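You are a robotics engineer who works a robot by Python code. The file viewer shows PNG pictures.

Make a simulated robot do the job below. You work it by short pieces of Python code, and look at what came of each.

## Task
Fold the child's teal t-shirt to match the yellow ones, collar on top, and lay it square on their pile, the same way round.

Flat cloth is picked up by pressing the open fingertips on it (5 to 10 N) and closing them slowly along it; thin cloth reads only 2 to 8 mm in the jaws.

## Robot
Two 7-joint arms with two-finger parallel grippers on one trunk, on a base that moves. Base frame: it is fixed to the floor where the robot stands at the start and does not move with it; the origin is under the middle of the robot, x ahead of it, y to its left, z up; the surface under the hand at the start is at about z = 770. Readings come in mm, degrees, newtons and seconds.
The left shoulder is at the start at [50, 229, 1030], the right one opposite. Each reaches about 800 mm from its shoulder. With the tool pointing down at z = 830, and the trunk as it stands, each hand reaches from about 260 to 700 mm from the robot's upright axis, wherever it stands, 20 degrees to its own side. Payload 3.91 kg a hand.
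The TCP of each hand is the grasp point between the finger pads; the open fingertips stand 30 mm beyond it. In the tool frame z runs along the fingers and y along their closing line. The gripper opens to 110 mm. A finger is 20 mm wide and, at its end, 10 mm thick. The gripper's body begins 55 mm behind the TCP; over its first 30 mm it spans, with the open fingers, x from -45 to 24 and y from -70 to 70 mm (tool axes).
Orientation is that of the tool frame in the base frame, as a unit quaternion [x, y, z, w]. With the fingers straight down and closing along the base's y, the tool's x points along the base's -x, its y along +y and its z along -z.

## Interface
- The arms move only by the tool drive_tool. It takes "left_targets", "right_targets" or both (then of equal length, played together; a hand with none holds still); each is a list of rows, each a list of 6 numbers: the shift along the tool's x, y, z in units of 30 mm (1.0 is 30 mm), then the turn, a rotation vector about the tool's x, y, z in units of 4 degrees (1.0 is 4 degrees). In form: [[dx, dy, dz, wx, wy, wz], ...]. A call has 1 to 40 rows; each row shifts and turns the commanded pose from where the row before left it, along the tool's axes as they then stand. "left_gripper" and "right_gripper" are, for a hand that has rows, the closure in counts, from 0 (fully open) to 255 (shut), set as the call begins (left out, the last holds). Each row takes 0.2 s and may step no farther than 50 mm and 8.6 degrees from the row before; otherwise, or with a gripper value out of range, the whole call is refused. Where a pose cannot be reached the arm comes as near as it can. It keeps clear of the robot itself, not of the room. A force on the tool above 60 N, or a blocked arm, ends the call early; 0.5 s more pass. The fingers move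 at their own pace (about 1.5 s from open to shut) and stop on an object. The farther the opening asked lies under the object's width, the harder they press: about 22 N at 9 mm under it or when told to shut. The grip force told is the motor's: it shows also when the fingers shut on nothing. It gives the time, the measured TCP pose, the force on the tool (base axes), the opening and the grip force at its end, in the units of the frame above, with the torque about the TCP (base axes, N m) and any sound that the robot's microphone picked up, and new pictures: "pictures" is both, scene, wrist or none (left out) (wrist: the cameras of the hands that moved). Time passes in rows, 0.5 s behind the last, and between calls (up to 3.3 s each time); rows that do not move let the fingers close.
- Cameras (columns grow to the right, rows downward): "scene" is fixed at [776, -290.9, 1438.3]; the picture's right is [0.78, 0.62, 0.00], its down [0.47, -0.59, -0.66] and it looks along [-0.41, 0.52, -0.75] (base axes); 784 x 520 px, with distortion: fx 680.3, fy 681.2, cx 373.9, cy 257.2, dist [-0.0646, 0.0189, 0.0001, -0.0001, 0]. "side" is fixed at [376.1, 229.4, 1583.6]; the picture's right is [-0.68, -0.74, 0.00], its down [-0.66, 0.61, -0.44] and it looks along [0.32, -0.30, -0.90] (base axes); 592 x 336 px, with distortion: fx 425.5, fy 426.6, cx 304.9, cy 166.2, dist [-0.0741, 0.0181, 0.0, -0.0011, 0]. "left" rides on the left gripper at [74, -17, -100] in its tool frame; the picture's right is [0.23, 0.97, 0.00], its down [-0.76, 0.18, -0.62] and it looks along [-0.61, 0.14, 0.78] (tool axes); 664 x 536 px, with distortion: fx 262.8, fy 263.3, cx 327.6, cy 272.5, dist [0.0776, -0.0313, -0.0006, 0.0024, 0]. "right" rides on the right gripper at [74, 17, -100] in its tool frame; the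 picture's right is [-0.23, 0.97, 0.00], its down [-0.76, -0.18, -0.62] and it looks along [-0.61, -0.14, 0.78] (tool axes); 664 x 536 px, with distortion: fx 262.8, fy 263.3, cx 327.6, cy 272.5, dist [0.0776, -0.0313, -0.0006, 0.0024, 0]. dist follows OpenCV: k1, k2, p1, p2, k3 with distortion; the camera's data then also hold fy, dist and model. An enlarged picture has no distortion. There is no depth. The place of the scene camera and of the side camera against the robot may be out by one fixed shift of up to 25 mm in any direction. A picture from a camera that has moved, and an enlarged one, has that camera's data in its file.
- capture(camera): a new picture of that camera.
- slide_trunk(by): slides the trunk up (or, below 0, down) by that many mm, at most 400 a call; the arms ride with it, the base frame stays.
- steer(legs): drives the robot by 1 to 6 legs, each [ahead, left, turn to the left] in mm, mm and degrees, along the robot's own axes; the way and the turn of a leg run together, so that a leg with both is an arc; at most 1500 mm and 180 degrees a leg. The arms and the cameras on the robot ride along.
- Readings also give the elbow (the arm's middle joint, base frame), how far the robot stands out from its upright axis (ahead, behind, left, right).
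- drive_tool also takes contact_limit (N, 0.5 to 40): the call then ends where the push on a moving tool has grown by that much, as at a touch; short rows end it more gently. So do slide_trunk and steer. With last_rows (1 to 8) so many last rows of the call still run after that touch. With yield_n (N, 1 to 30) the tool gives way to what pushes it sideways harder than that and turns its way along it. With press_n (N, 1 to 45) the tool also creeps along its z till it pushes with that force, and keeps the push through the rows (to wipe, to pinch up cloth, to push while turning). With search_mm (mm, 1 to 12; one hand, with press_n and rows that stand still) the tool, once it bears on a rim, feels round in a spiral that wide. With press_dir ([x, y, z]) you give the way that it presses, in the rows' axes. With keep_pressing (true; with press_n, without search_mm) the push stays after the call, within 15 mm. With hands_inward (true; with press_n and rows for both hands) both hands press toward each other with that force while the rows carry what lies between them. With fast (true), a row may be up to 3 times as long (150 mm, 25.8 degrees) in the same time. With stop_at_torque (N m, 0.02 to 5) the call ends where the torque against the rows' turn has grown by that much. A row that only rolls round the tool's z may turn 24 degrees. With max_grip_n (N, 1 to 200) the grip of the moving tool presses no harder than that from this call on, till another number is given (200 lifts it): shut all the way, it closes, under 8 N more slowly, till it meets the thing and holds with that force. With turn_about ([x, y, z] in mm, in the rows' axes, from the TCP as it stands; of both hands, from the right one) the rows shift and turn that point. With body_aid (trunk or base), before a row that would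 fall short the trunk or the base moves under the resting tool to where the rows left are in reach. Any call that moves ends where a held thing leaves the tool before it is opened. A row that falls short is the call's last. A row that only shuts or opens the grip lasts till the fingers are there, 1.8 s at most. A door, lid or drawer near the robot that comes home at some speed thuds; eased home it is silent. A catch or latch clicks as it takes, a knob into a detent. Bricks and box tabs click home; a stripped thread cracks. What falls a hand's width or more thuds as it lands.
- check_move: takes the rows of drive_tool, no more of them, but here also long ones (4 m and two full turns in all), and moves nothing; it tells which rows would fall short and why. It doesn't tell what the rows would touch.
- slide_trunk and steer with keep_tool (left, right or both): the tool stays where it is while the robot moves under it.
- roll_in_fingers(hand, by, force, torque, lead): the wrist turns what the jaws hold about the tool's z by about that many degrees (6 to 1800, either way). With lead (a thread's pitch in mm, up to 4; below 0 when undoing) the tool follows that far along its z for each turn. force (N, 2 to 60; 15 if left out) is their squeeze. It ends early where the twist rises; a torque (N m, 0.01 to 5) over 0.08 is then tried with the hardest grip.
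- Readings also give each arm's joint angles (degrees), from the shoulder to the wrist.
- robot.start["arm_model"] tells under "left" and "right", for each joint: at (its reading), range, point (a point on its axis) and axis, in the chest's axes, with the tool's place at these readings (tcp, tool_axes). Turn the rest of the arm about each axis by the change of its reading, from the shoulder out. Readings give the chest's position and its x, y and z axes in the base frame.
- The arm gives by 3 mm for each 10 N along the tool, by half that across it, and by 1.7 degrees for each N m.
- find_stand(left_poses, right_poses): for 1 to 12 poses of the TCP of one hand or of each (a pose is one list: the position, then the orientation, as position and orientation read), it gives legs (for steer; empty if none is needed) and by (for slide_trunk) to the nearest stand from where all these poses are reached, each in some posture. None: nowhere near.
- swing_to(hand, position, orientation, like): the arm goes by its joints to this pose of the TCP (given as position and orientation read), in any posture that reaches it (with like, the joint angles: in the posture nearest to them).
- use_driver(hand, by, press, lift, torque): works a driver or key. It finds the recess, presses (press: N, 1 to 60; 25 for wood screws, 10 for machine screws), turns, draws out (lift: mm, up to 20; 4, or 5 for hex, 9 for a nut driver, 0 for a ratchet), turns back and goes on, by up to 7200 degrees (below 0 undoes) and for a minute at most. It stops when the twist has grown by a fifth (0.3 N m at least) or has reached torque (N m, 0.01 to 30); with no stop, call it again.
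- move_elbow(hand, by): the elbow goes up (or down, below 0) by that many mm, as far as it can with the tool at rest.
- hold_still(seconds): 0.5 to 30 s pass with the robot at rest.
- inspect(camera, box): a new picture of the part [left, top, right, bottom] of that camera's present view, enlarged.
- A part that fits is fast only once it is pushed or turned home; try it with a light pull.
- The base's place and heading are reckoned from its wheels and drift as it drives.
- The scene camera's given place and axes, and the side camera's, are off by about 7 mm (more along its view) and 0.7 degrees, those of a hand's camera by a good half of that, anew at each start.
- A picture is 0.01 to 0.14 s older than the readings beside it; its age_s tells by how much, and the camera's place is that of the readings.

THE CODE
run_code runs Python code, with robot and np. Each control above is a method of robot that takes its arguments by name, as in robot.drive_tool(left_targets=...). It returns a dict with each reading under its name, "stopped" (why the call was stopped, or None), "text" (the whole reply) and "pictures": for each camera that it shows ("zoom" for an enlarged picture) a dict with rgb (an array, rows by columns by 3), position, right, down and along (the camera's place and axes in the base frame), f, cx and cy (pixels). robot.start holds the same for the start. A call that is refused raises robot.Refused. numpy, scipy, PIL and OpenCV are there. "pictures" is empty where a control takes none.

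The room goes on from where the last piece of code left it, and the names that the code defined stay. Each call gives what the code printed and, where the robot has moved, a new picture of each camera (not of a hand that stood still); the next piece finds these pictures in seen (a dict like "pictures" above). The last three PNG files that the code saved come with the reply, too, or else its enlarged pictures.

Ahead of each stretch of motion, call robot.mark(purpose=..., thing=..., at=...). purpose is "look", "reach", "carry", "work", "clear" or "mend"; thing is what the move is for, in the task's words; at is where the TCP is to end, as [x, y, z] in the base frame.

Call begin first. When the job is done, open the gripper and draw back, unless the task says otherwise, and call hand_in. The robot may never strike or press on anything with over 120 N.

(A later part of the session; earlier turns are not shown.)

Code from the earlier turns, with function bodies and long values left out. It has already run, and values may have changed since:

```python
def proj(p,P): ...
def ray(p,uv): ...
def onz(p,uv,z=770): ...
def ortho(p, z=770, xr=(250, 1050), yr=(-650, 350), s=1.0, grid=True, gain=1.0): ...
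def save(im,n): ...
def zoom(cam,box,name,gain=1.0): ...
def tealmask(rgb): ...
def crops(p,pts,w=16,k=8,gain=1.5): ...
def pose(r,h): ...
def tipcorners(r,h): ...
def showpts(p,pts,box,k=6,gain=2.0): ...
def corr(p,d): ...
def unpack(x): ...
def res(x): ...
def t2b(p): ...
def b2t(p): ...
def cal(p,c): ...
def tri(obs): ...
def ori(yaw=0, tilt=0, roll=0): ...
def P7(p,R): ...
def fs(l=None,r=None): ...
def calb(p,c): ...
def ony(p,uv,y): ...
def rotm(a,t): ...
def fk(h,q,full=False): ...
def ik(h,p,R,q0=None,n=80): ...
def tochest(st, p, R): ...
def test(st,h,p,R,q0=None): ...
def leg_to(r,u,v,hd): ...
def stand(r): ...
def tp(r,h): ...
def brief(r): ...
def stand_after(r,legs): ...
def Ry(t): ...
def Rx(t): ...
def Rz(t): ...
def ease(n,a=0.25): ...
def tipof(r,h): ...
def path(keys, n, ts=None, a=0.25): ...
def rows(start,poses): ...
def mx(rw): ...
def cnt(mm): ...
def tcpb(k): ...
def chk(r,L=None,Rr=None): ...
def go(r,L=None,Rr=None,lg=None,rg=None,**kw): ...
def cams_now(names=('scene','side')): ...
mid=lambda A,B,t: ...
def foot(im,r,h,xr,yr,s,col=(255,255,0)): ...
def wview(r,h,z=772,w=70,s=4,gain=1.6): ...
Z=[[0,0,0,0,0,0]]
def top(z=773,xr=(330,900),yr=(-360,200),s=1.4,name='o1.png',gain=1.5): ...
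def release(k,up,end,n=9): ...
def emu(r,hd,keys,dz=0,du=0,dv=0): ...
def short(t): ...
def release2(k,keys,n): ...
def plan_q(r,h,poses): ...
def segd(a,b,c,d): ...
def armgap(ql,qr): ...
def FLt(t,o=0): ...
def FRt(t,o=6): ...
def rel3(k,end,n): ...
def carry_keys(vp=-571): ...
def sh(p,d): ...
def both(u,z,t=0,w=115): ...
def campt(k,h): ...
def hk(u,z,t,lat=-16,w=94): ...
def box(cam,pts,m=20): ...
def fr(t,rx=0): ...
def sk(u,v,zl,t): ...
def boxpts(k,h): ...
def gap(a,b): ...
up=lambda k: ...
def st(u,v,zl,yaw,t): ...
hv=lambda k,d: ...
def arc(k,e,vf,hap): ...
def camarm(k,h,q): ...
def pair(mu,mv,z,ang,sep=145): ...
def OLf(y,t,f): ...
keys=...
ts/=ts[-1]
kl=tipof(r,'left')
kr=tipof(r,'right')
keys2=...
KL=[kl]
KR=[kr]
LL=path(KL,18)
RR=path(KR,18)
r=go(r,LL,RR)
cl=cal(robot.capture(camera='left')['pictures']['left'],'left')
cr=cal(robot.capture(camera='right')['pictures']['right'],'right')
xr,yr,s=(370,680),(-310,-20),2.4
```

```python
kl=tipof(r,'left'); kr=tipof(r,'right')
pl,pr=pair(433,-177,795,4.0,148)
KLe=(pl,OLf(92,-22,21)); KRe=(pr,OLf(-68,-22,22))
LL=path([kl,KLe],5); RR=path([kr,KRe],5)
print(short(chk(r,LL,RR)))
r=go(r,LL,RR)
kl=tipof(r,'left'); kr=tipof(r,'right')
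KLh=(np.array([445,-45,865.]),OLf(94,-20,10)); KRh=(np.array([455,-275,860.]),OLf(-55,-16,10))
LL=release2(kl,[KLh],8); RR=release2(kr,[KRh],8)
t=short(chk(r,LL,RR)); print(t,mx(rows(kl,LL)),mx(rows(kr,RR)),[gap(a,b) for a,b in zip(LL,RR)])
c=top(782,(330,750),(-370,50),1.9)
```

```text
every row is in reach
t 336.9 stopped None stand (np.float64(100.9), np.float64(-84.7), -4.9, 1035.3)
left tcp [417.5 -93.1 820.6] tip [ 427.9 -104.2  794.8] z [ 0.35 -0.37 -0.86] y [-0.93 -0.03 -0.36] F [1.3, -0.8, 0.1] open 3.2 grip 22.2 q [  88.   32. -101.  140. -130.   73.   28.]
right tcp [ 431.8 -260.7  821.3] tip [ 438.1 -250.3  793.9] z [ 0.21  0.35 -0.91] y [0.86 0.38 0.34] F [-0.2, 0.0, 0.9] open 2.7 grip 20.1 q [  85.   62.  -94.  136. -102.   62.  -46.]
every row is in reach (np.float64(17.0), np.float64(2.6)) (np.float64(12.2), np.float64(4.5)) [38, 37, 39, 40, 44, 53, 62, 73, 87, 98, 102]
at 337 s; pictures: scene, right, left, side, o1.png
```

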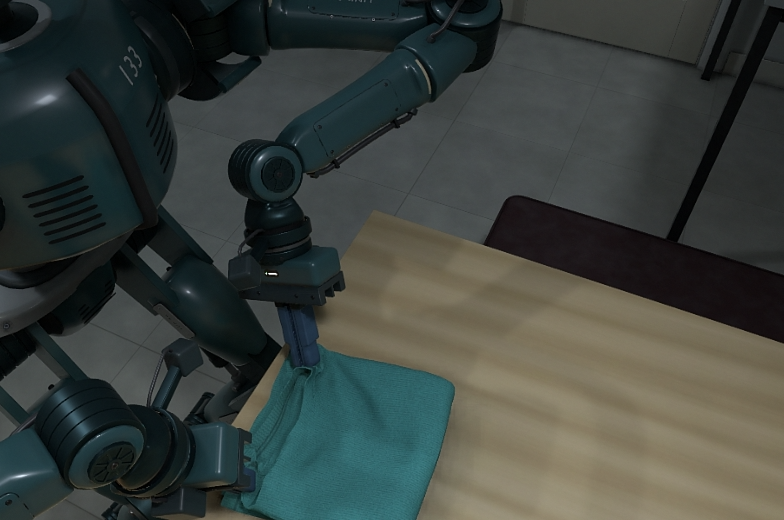

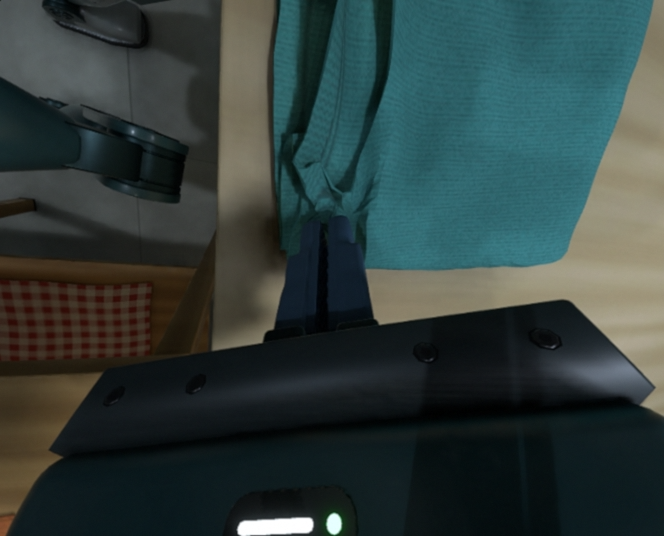

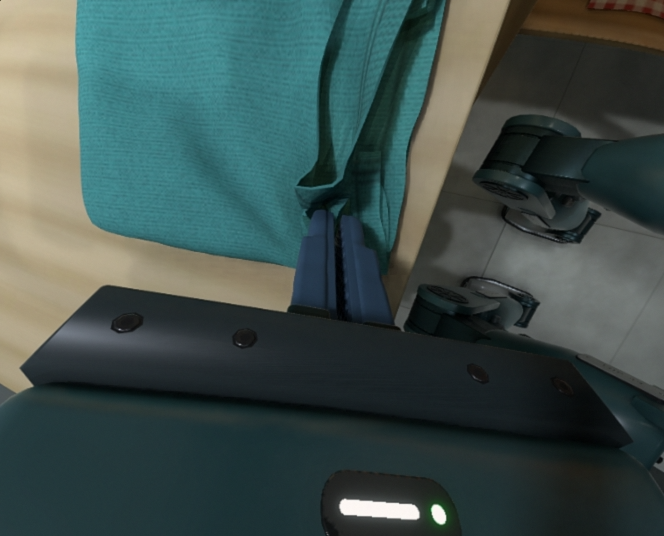

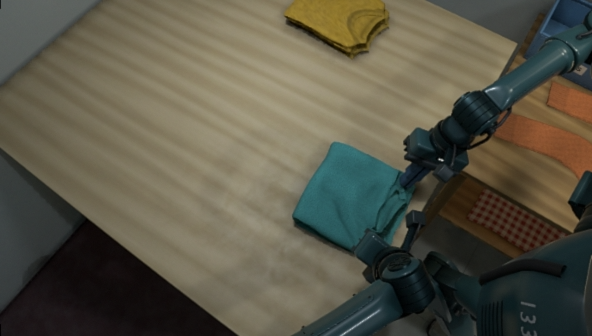

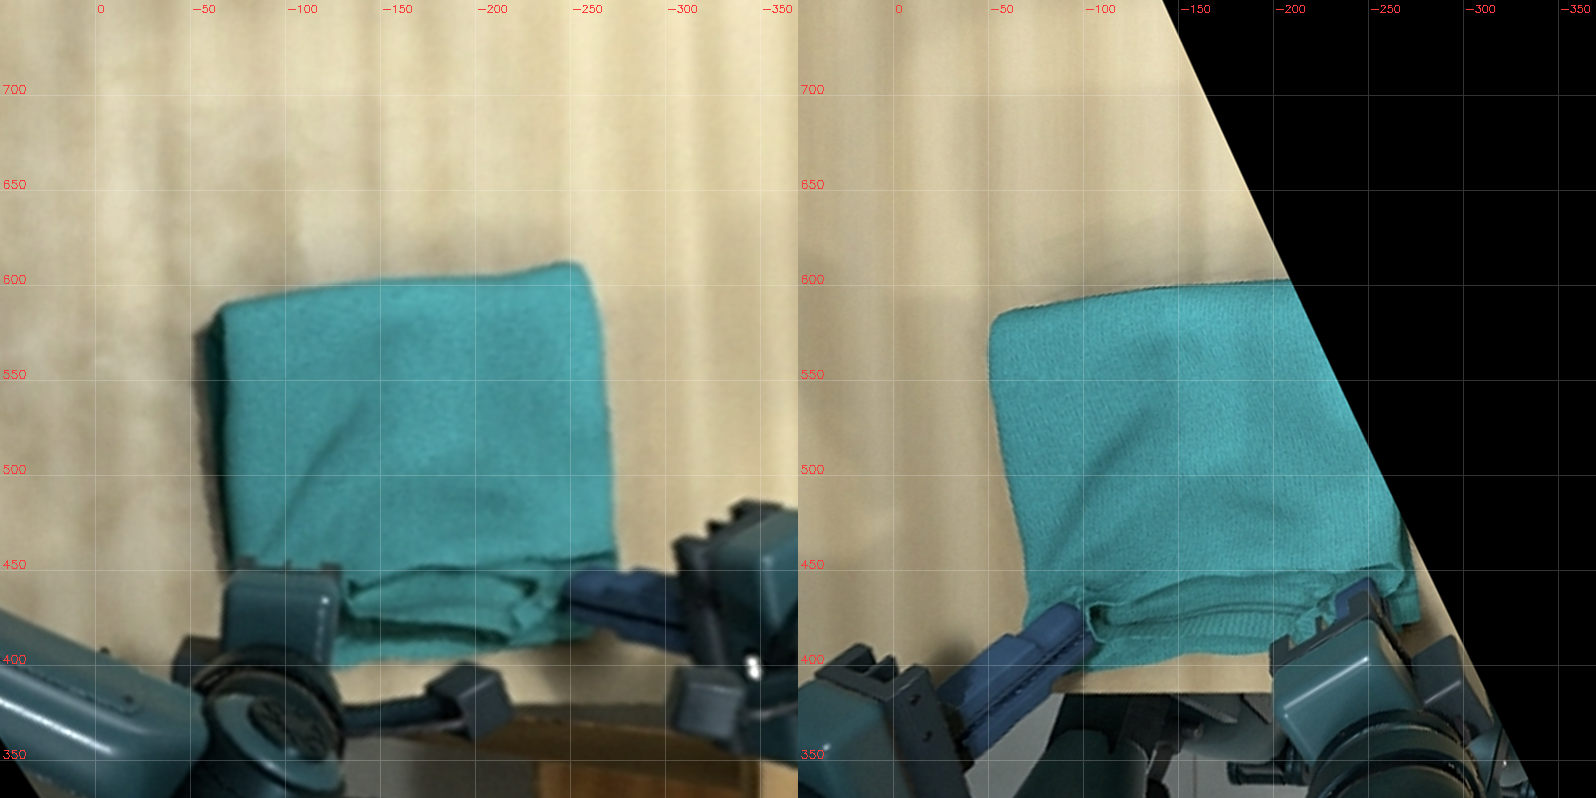

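```python
robot.mark(purpose='clear',thing='teal t-shirt: let go of the shoulders',at=tcpb(KRh))
r=go(r,LL,RR,lg=34,rg=34)
c=top(788,(330,750),(-370,50),1.9)
cl=cal(robot.capture(camera='left')['pictures']['left'],'left'); cr=cal(robot.capture(camera='right')['pictures']['right'],'right')
xr,yr,s=(360,660),(-310,-20),2.4
save(np.hstack([foot(ortho(x,788,xr,yr,s,gain=1.6),r,h,xr,yr,s) for x,h in((cl,'left'),(cr,'right'))]),'w1.png')
```

```text
t 339.8 stopped None stand (np.float64(100.9), np.float64(-84.7), -4.9, 1039.8)
left tcp [440.2 -34.1 891.5] tip [445.7 -44.6 863.9] z [ 0.18 -0.35 -0.92] y [-0.98 -0.07 -0.17] F [0.4, -0.2, -0.5] open 34.1 grip 0.1 q [ 96.  48. -90. 137. -97.  71.   9.]
right tcp [ 454.2 -281.3  889.5] tip [ 454.6 -274.6  860.3] z [ 0.01  0.22 -0.97] y [0.81 0.57 0.14] F [-0.2, -0.7, 0.4] open 33.9 grip 0.0 q [ 95.  56. -88. 123. -79.  82. -64.]
at 340 s; pictures: scene, right, left, side, o1.png, w1.png
```

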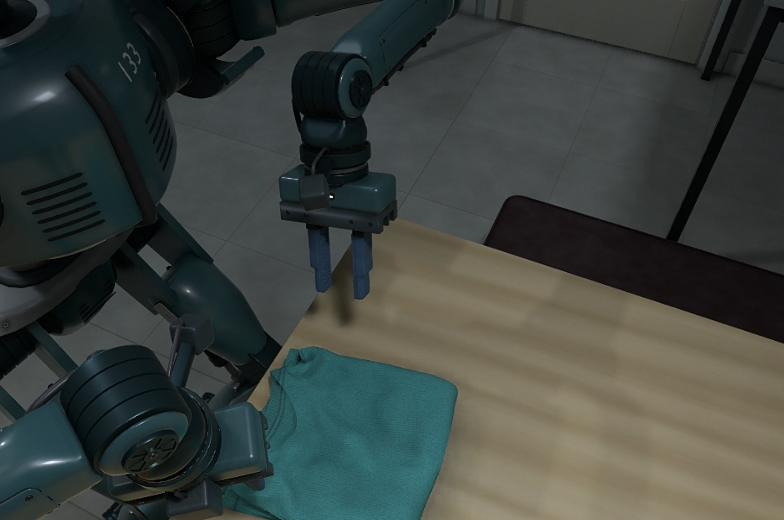

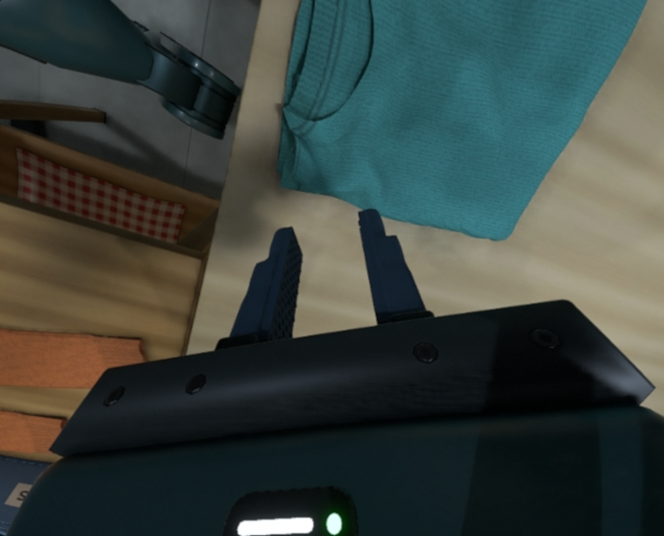

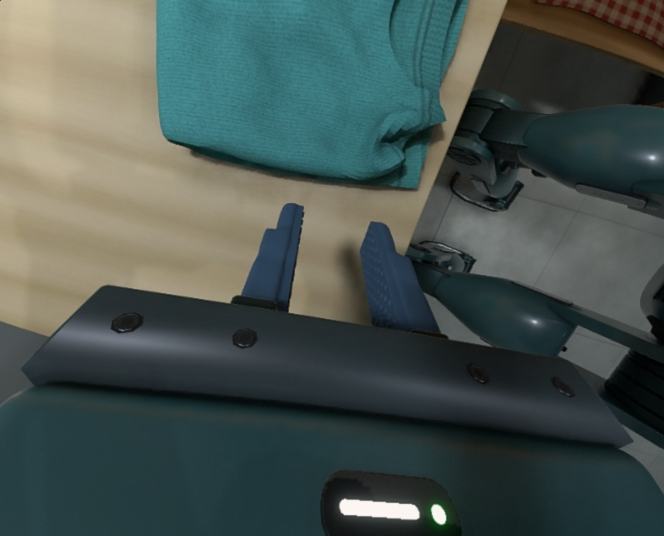

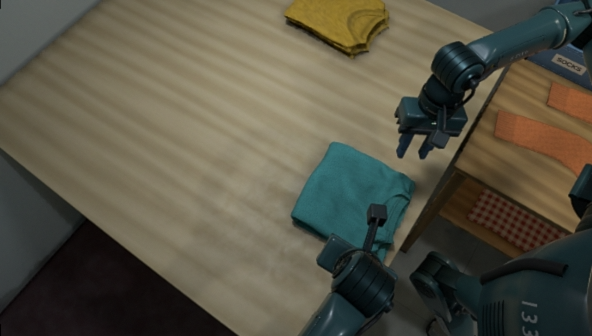

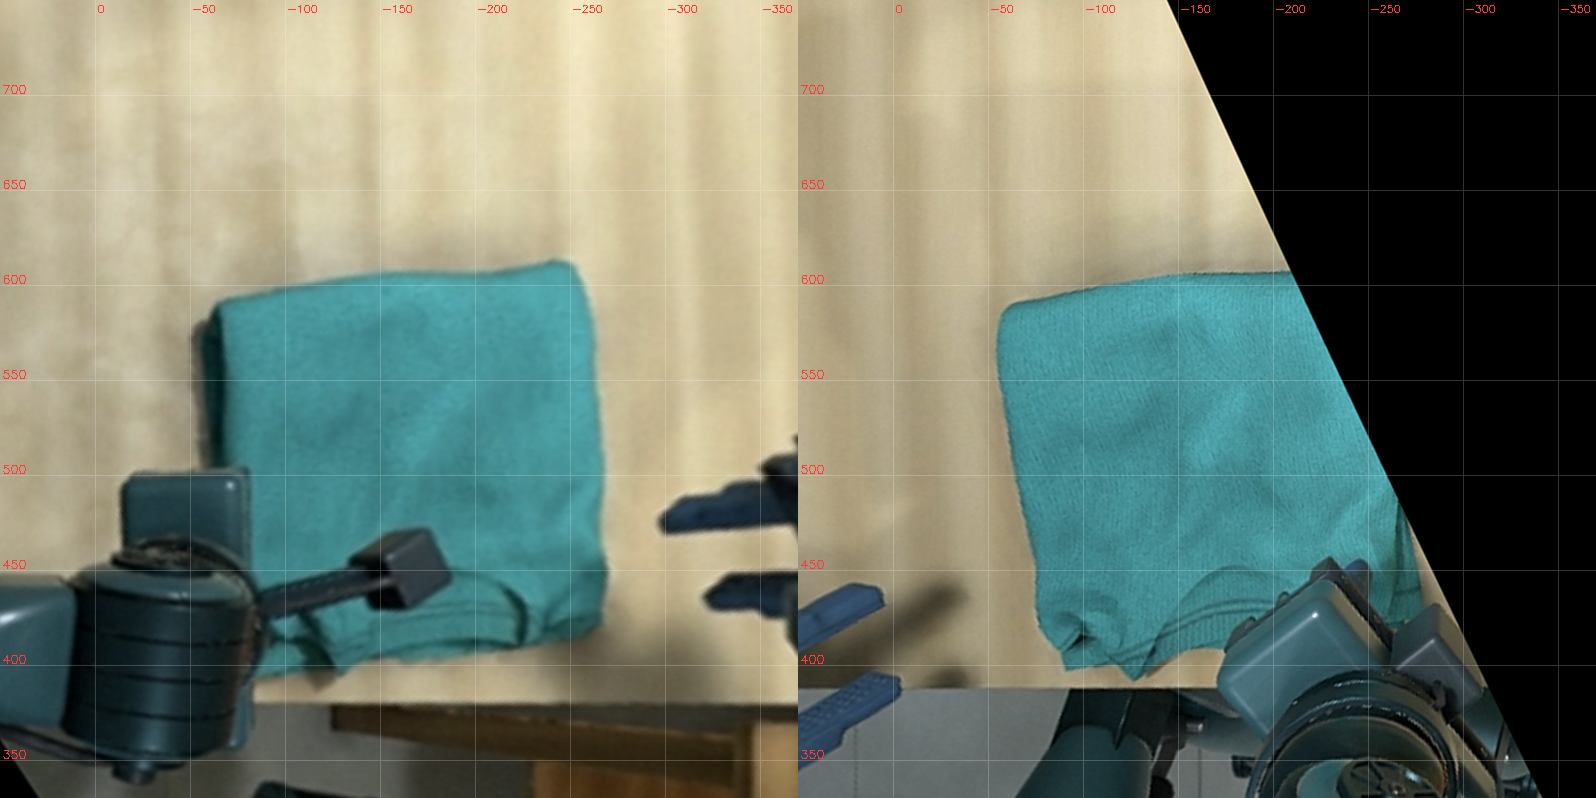

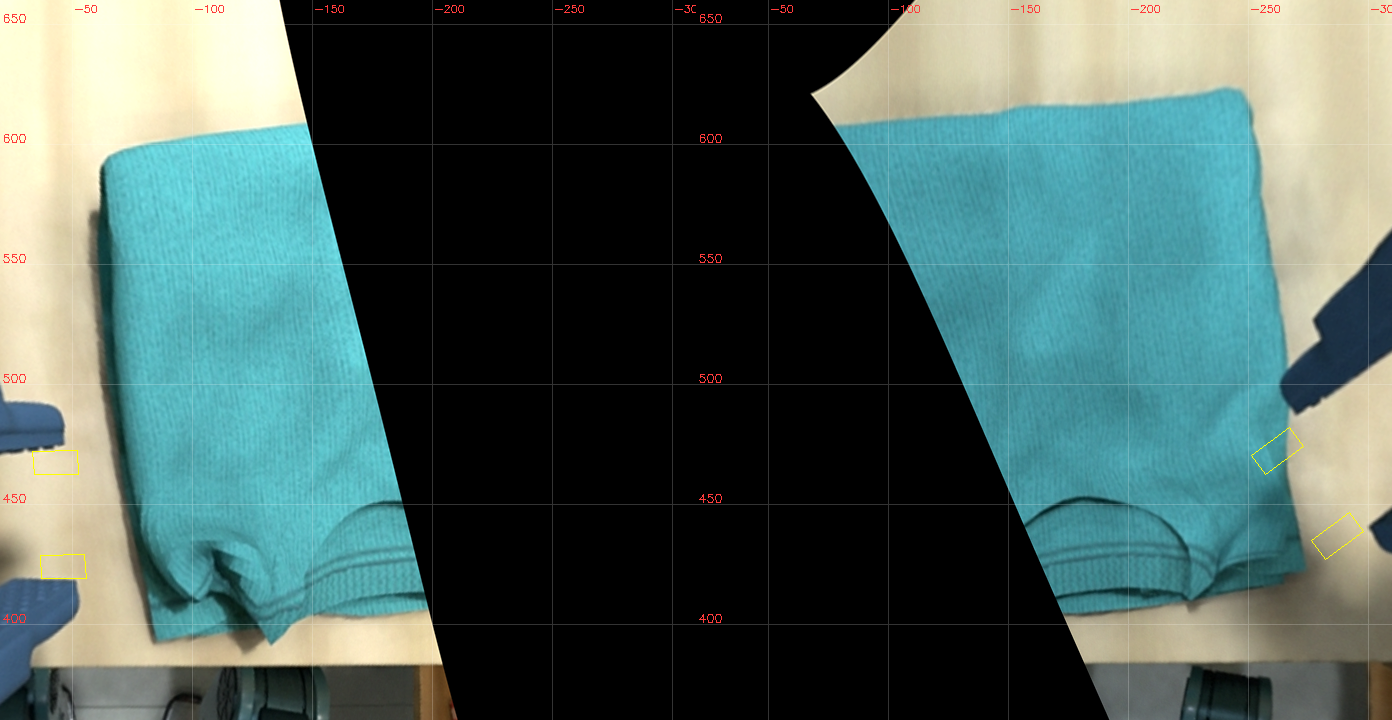

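```python
pz=zoom('side',[270,0,400,70],'z1.png',1.2); pz=cal(pz,'side')
save(np.hstack([ortho(pz,z,(620,950),(-720,-420),2.4,gain=1.2) for z in (770,806)]),'w1.png')
```

```text
at 340 s; pictures: z1.png, w1.png
```

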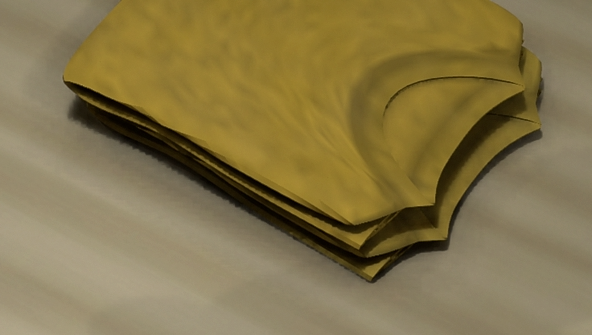

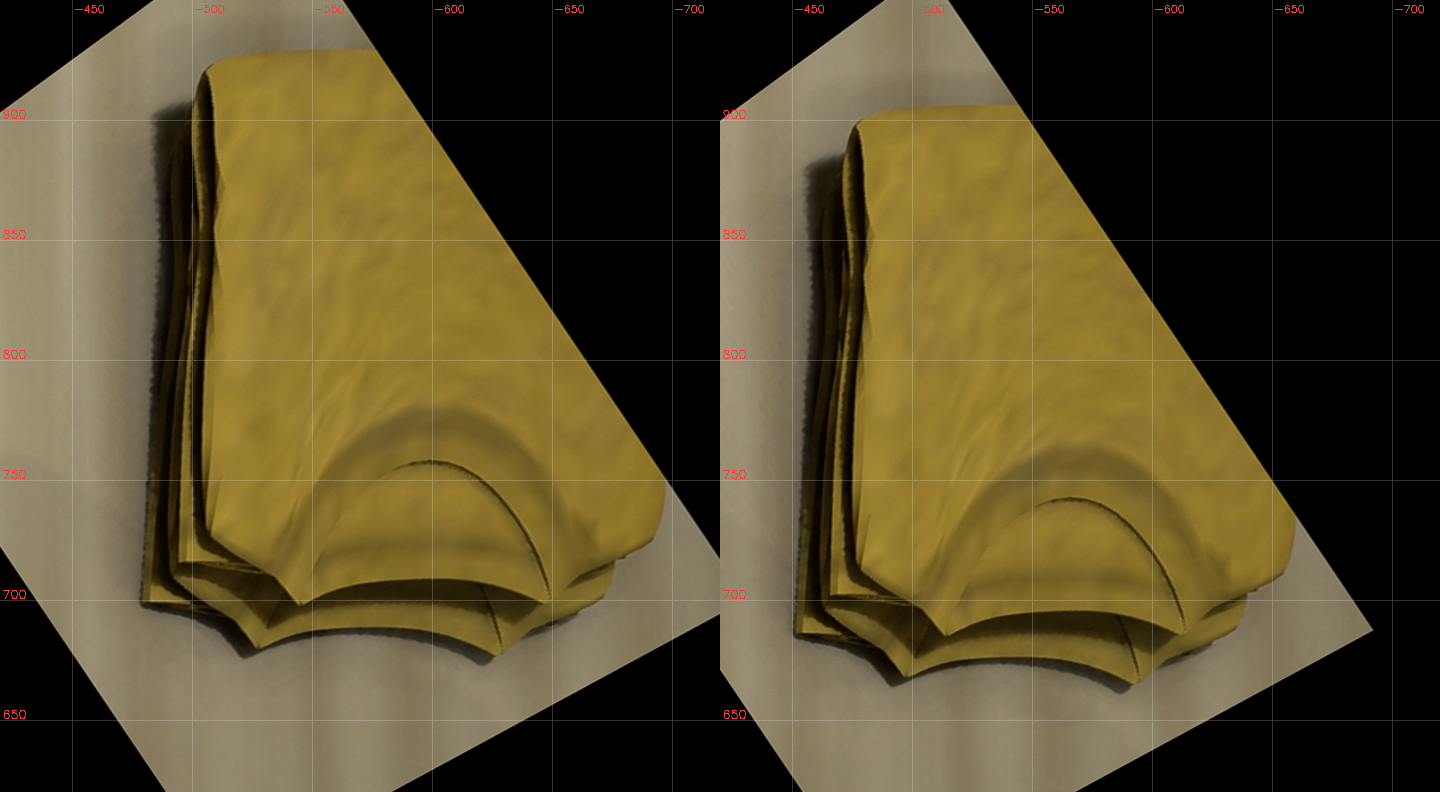

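```python
kr=tipof(r,'right')
KRp=(np.array([518,-205,792.]),ori(-83,0)); KRe=(np.array([538,-604,786.]),ori(-90,0))
A=path([kr,(np.array([505,-220,835.]),mid(kr[1],KRp[1],.75)),(np.array([517,-206,812.]),KRp[1]),KRp],10)
B=path([KRp,(np.array([534,-330,786.]),ori(-86,0)),KRe],28)
print(mx(rows(kr,A)),short(chk(r,None,A+B)),min(gap(tipof(r,'left'),b) for b in A))
qr=plan_q(r,'right',A+B); print(np.round(qr[-1][0]))
print([k for k in r.keys()])
print(np.round(b2t(r['right_elbow'])))
```

```text
(np.float64(18.8), np.float64(5.2)) every row is in reach 46
[  92.   68. -100.   78.  -88.   83.  -85.]
['stopped', 'text', 'clock', 'left_position', 'left_orientation', 'left_force', 'left_moment', 'left_opening', 'left_grasp_force', 'left_joint angles', 'left_elbow', 'right_position', 'right_orientation', 'right_force', 'right_moment', 'right_opening', 'right_grasp_force', 'right_joint angles', 'right_elbow', "left joints allow a turn about the tool's z of", "right joints allow a turn about the tool's z of", 'trunk travel left (down, up)', 'robot x, y, heading', 'stands out', 'chest position', 'chest axes', 'stops so far', 'pictures']
[ 295. -580. 1053.]
at 340 s; pictures: scene, side
```

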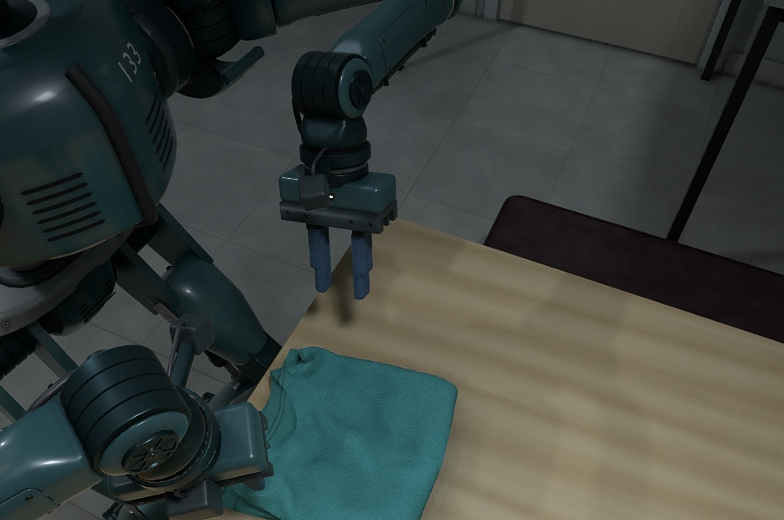

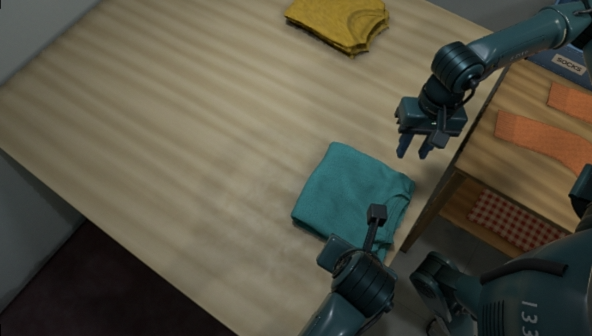

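```python
robot.mark(purpose='reach',thing='folded teal t-shirt',at=tcpb(KRp))
r=go(r,None,A,rg=90)
r=robot.drive_tool(right_targets=Z*6,press_n=6); brief(r)
kr=tipof(r,'right'); z0=kr[0][2]
K1=(np.array([533,-320,z0]),ori(-86,0))
robot.mark(purpose='carry',thing='folded teal t-shirt, slid to the pile',at=tcpb(KRe))
r=go(r,None,path([kr,K1],10,a=.15),press_n=6)
c=top(790,(330,750),(-520,-100),1.9)
```

```text
t 342.1 stopped None stand (np.float64(100.9), np.float64(-84.7), -4.9, 1033.6)
left tcp [439.1 -32.8 892.4] tip [444.6 -43.3 864.9] z [ 0.19 -0.35 -0.92] y [-0.98 -0.07 -0.17] F [-1.2, 0.1, -0.5] open 34.1 grip 0.1 q [ 98.  48. -90. 137. -95.  70.   9.]
right tcp [ 518.5 -205.1  822. ] tip [ 518.4 -205.   792. ] z [-0.  0. -1.] y [ 0.99  0.13 -0.  ] F [-0.6, -0.6, 0.4] open 89.7 grip 0.0 q [ 94.  29. -98. 104. -88.  83. -28.]
t 343.8 stopped None stand (np.float64(100.9), np.float64(-84.7), -4.9, 1033.6)
left tcp [439.  -32.7 892.4] tip [444.6 -43.2 864.9] z [ 0.19 -0.35 -0.92] y [-0.98 -0.07 -0.17] F [-0.4, 0.1, 0.6] open 34.1 grip 0.0 q [ 98.  48. -90. 137. -95.  70.   9.]
right tcp [ 518.9 -206.7  811.8] tip [ 519.  -206.6  781.8] z [ 0.  0. -1.] y [0.99 0.13 0.  ] F [-0.8, 0.2, 1.5] open 89.7 grip 0.0 q [ 93.  29. -99. 104. -90.  82. -28.]
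t 346.4 stopped None stand (np.float64(100.9), np.float64(-84.7), -4.9, 1033.6)
left tcp [438.8 -32.5 892.4] tip [444.4 -42.9 864.9] z [ 0.19 -0.35 -0.92] y [-0.98 -0.07 -0.17] F [0.4, -0.3, -0.4] open 34.1 grip 0.1 q [ 98.  48. -90. 137. -95.  70.   9.]
right tcp [ 532.7 -318.1  811. ] tip [ 532.9 -318.1  781. ] z [ 0.01  0.   -1.  ] y [1.   0.07 0.01] F [-0.1, 1.6, 5.2] open 89.7 grip 0.2 q [ 92.  46. -99. 105. -90.  82. -40.]
at 346 s; pictures: scene, right, side, o1.png
```

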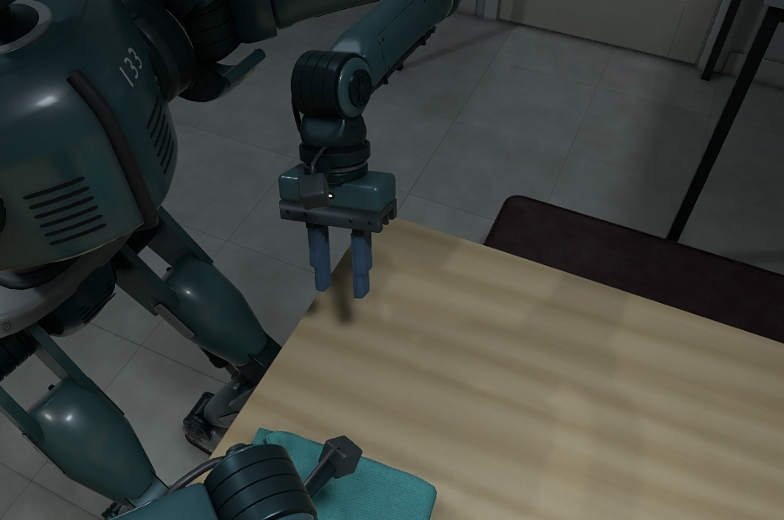

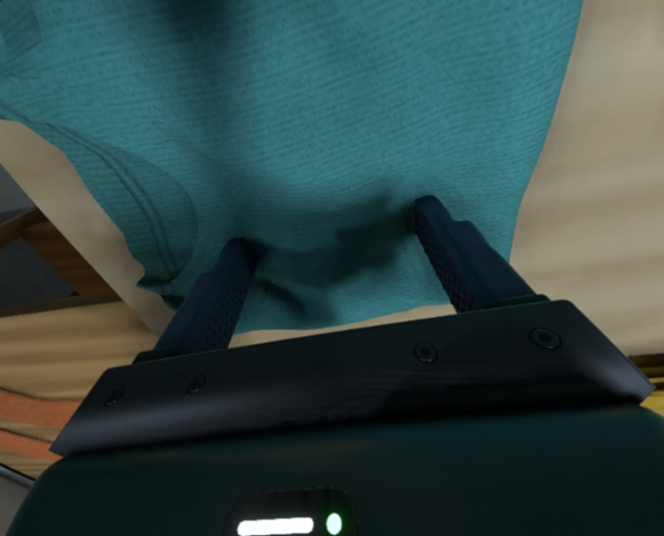

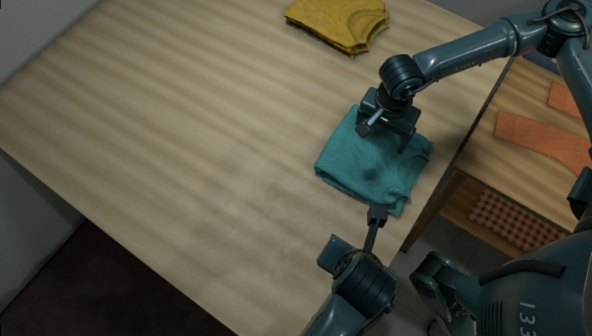

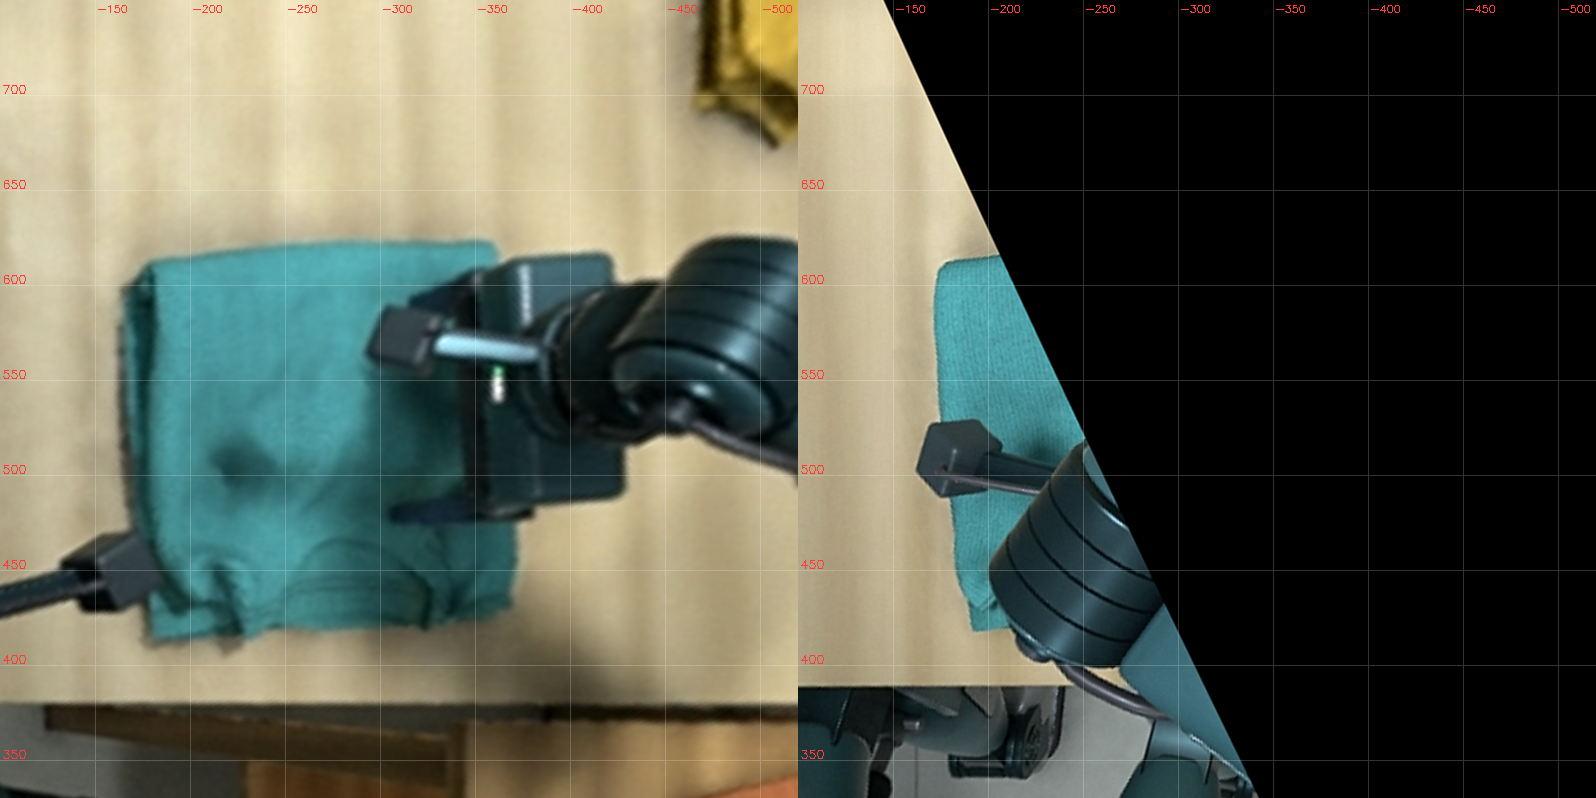

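```python
kr=tipof(r,'right'); z0=kr[0][2]
KRe=(np.array([543,-611,z0]),ori(-90,0))
r=go(r,None,path([kr,KRe],22,a=.2),press_n=6)
pz=zoom('side',[270,0,490,130],'z1.png',1.2); pz=cal(pz,'side')
cr=cal(robot.capture(camera='right')['pictures']['right'],'right')
xr,yr,s=(380,930),(-720,-400),1.6
save(np.hstack([ortho(pz,795,xr,yr,s,gain=1.3),foot(ortho(cr,795,xr,yr,s,gain=1.5),r,'right',xr,yr,s)]),'w1.png')
```

```text
t 351.2 stopped None stand (np.float64(100.9), np.float64(-84.7), -4.9, 1033.6)
left tcp [438.8 -32.3 892.5] tip [444.3 -42.8 865. ] z [ 0.19 -0.35 -0.92] y [-0.98 -0.07 -0.17] F [-0.3, -0.3, -0.8] open 34.1 grip 0.1 q [ 98.  48. -90. 137. -95.  70.   9.]
right tcp [ 541.3 -610.2  810.6] tip [ 541.4 -610.2  780.6] z [ 0.  0. -1.] y [1. 0. 0.] F [0.5, 2.1, 4.7] open 89.7 grip 0.0 q [ 90.  67. -96.  76. -88.  84. -87.]
at 351 s; pictures: scene, right, side, z1.png, w1.png
```

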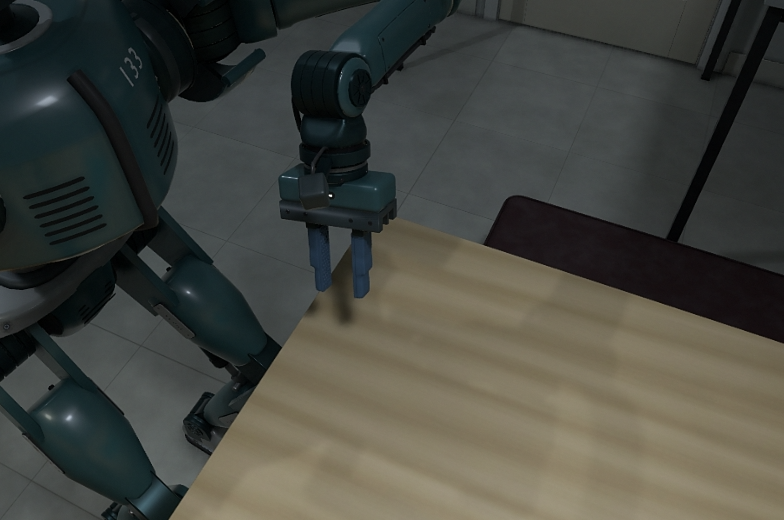

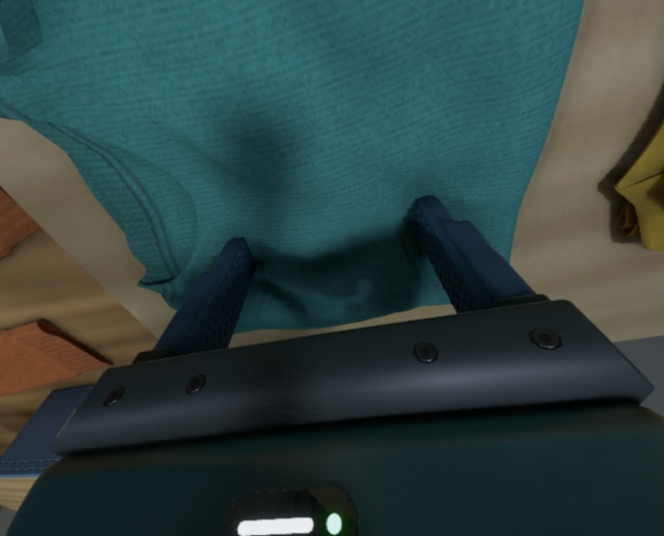

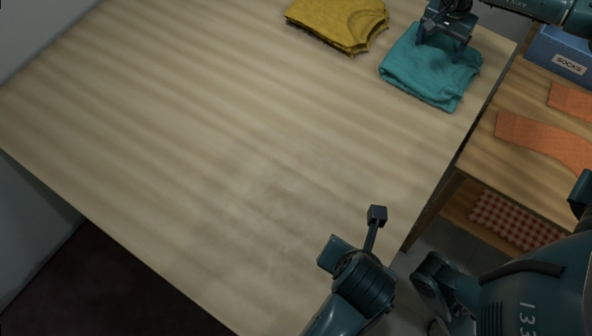

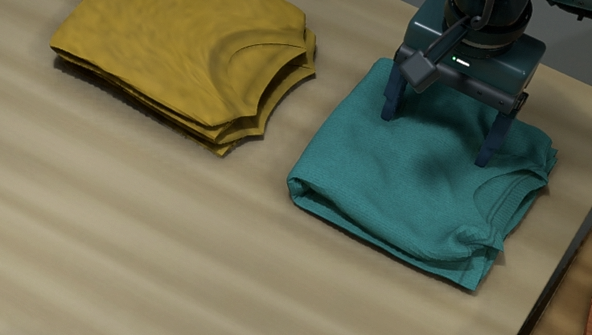

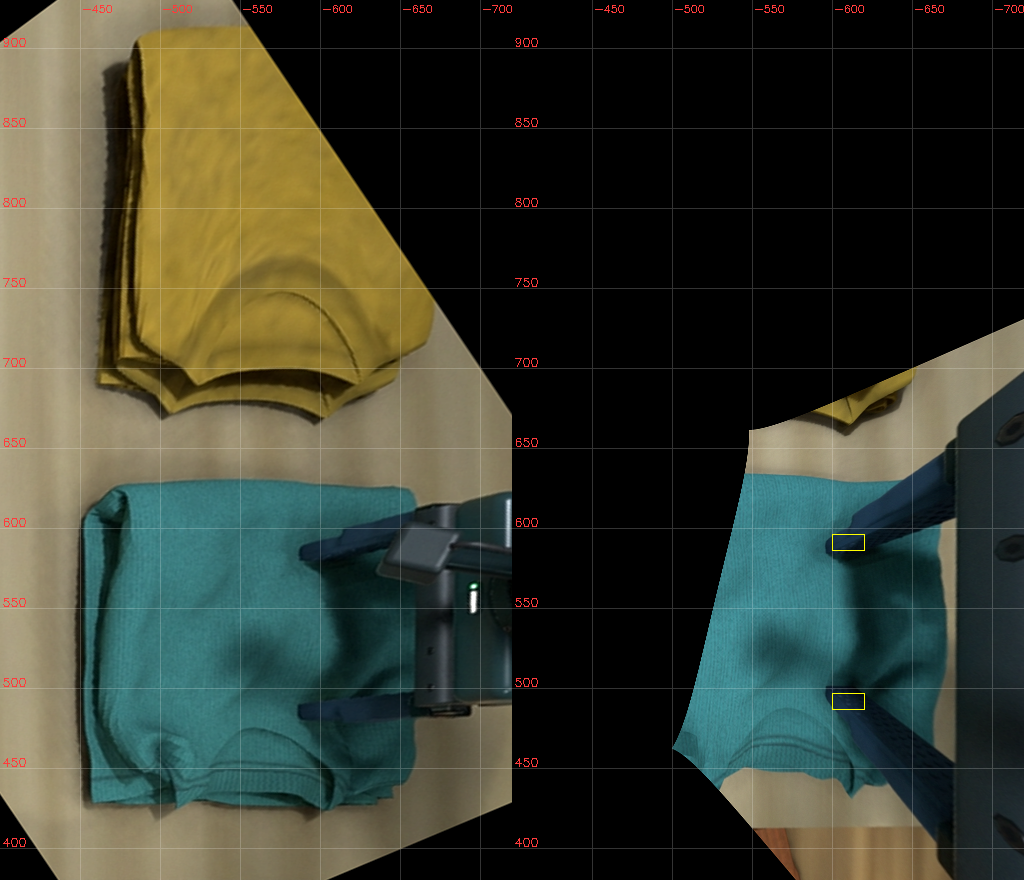

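```python
kr=tipof(r,'right')
sc=cal(robot.capture(camera='scene')['pictures']['scene'],'scene')
print('legs',np.round(onz(sc,(398,70),0)),np.round(onz(sc,(678,240),0)))
print('left elbow',np.round(b2t(r['left_elbow'])),r['stands out'])
for hd in (28,34,40):
  for f,l in ((18,14),(22,14),(26,14),(22,20)):
    k=(np.array([905,-556,828.]),Ry(f)@ori(-90,l)); h0=(np.array([625,-556,850.]),ori(-90,l))
    ks=emu(r,hd,[h0,k]); q=plan_q(r,'right',path([kr,ks[0]],10)+path(ks,10))
    print(hd,f,l,round(float(q[-1][1]),1),np.round(q[-1][0]),np.round(q[9][0]))
```

```text
legs [[-195. 1577.    0.]] [[ 893. 1127.    0.]]
left elbow [ 404.  334. 1068.] [548.0, 295.0, 505.0, 564.0]
28 18 14 17.0 [  89.   56.  -91.   12.  -98.   65. -102.] [  97.  107.  -90.   94. -105.  101.  -77.]
28 22 14 7.4 [  89.   57.  -92.   12.  -96.   63. -102.] [  97.  107.  -90.   94. -105.  101.  -77.]
28 26 14 0.2 [ 89.  61. -93.  20. -95.  60. -97.] [  97.  107.  -90.   94. -105.  101.  -77.]
28 22 20 3.0 [  88.   55.  -93.   12. -102.   62.  -97.] [  97.  106.  -91.   98. -110.  102.  -74.]
34 18 14 9.6 [  90.   64.  -93.   12.  -96.   66. -104.] [  96.  117.  -87.   96. -106.  101.  -79.]
34 22 14 0.3 [  89.   65.  -94.   13.  -93.   64. -104.] [  96.  117.  -87.   96. -106.  101.  -79.]
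34 26 14 0.2 [ 91.  75. -97.  31. -96.  60. -93.] [  96.  117.  -87.   96. -106.  101.  -79.]
34 22 20 0.1 [  90.   69.  -96.   25. -102.   63.  -92.] [  96.  116.  -89.   99. -111.  102.  -76.]
40 18 14 4.7 [  90.   72.  -95.   12.  -93.   67. -107.] [  94.  126.  -86.   96. -106.  100.  -82.]
40 22 14 0.2 [  93.   79.  -98.   25.  -94.   64. -100.] [  94.  126.  -86.   96. -106.  100.  -82.]
40 26 14 0.1 [  96.   85. -101.   36.  -96.   60.  -93.] [  94.  126.  -86.   96. -106.  100.  -82.]
40 22 20 0.2 [  93.   81.  -99.   32. -103.   63.  -90.] [  94.  125.  -87.  100. -111.  101.  -79.]
at 351 s; pictures: none, as the robot has not moved
```

```python
kr=tipof(r,'right')
KRh=(np.array([612,-562,856.]),ori(-90,14))
robot.mark(purpose='reach',thing='fold of the teal t-shirt',at=tcpb((np.array([618,-562,780.]),KRh[1])))
r=go(r,None,[hv(kr,6),hv(kr,18),(kr[0]+[3,2,34],kr[1])])
kr=tipof(r,'right')
r=go(r,None,path([kr,(np.array([575,-590,845.]),mid(kr[1],KRh[1],.5)),KRh],7),rg=42)
leg=leg_to(r,100,-87,33.5); print(leg)
r=robot.steer(legs=[leg],keep_tool='right'); brief(r); print(r['text'][:300])
cr=cal(robot.capture(camera='right')['pictures']['right'],'right')
pz=zoom('side',[270,0,490,130],'z1.png',1.2); pz=cal(pz,'side')
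xr,yr,s=(380,930),(-720,-400),1.6
save(np.hstack([ortho(pz,795,xr,yr,s,gain=1.3),foot(ortho(cr,795,xr,yr,s,gain=1.5),r,'right',xr,yr,s)]),'w1.png')
```

```text
t 352.2 stopped None stand (np.float64(100.9), np.float64(-84.7), -4.9, 1033.5)
left tcp [439.1 -32.7 892.5] tip [444.7 -43.2 865. ] z [ 0.19 -0.35 -0.92] y [-0.98 -0.07 -0.17] F [-0.3, -0.7, 0.8] open 34.1 grip 0.0 q [ 98.  48. -90. 137. -95.  70.   9.]
right tcp [ 544.4 -610.   841.8] tip [ 544.1 -610.2  811.8] z [-0.01 -0.01 -1.  ] y [ 1.   -0.01 -0.01] F [0.7, 0.0, -0.4] open 89.7 grip 0.2 q [ 93.  66. -94.  75. -89.  89. -86.]
t 354.1 stopped None stand (np.float64(100.9), np.float64(-84.7), -4.9, 1033.6)
left tcp [439.  -32.8 892.4] tip [444.5 -43.3 864.9] z [ 0.19 -0.35 -0.92] y [-0.98 -0.07 -0.17] F [0.1, 0.1, 1.1] open 34.1 grip 0.1 q [ 98.  48. -90. 137. -95.  70.   9.]
right tcp [ 612.7 -555.5  884.9] tip [ 612.5 -562.6  855.8] z [-0.   -0.24 -0.97] y [ 1. -0. -0.] F [0.8, -0.2, 0.4] open 41.4 grip 0.0 q [ 97.  51. -95.  70. -99.  95. -77.]
[-1.5118985008730743, -2.0577991728456304, 38.4]
t 360.0 stopped None stand (np.float64(96.3), np.float64(-88.1), 35.0, 1030.5)
left tcp [324.3 172.3 891. ] tip [335.3 167.9 863.5] z [ 0.37 -0.15 -0.92] y [-0.7  -0.69 -0.17] F [0.6, -0.4, 0.1] open 34.1 grip 0.0 q [ 98.  48. -90. 137. -95.  70.   9.]
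right tcp [ 625.3 -541.2  885. ] tip [ 625.5 -548.3  855.8] z [ 0.01 -0.24 -0.97] y [1.   0.04 0.  ] F [-0.2, -0.4, 0.2] open 41.4 grip 0.0 q [ 103.  117.  -89.   97. -108.  106.  -81.]
clock: 360.0
left_position: [277.2, 240.8, 891.0]
left_orientation: [0.935, -0.29, 0.2, -0.03]
left_force: [0.6, -0.4, 0.1]
left_moment: [-0.01, 0.01, 0.05]
left_opening: 34.1
left_grasp_force: 0.0
left_joint angles: [98.5, 47.9, -90.2, 137.2, -94.6, 70.5, 8.9]
left_elbow: [-33.1, 431.1, 1064.9]
rig
at 360 s; pictures: scene, right, left, side, z1.png, w1.png
```

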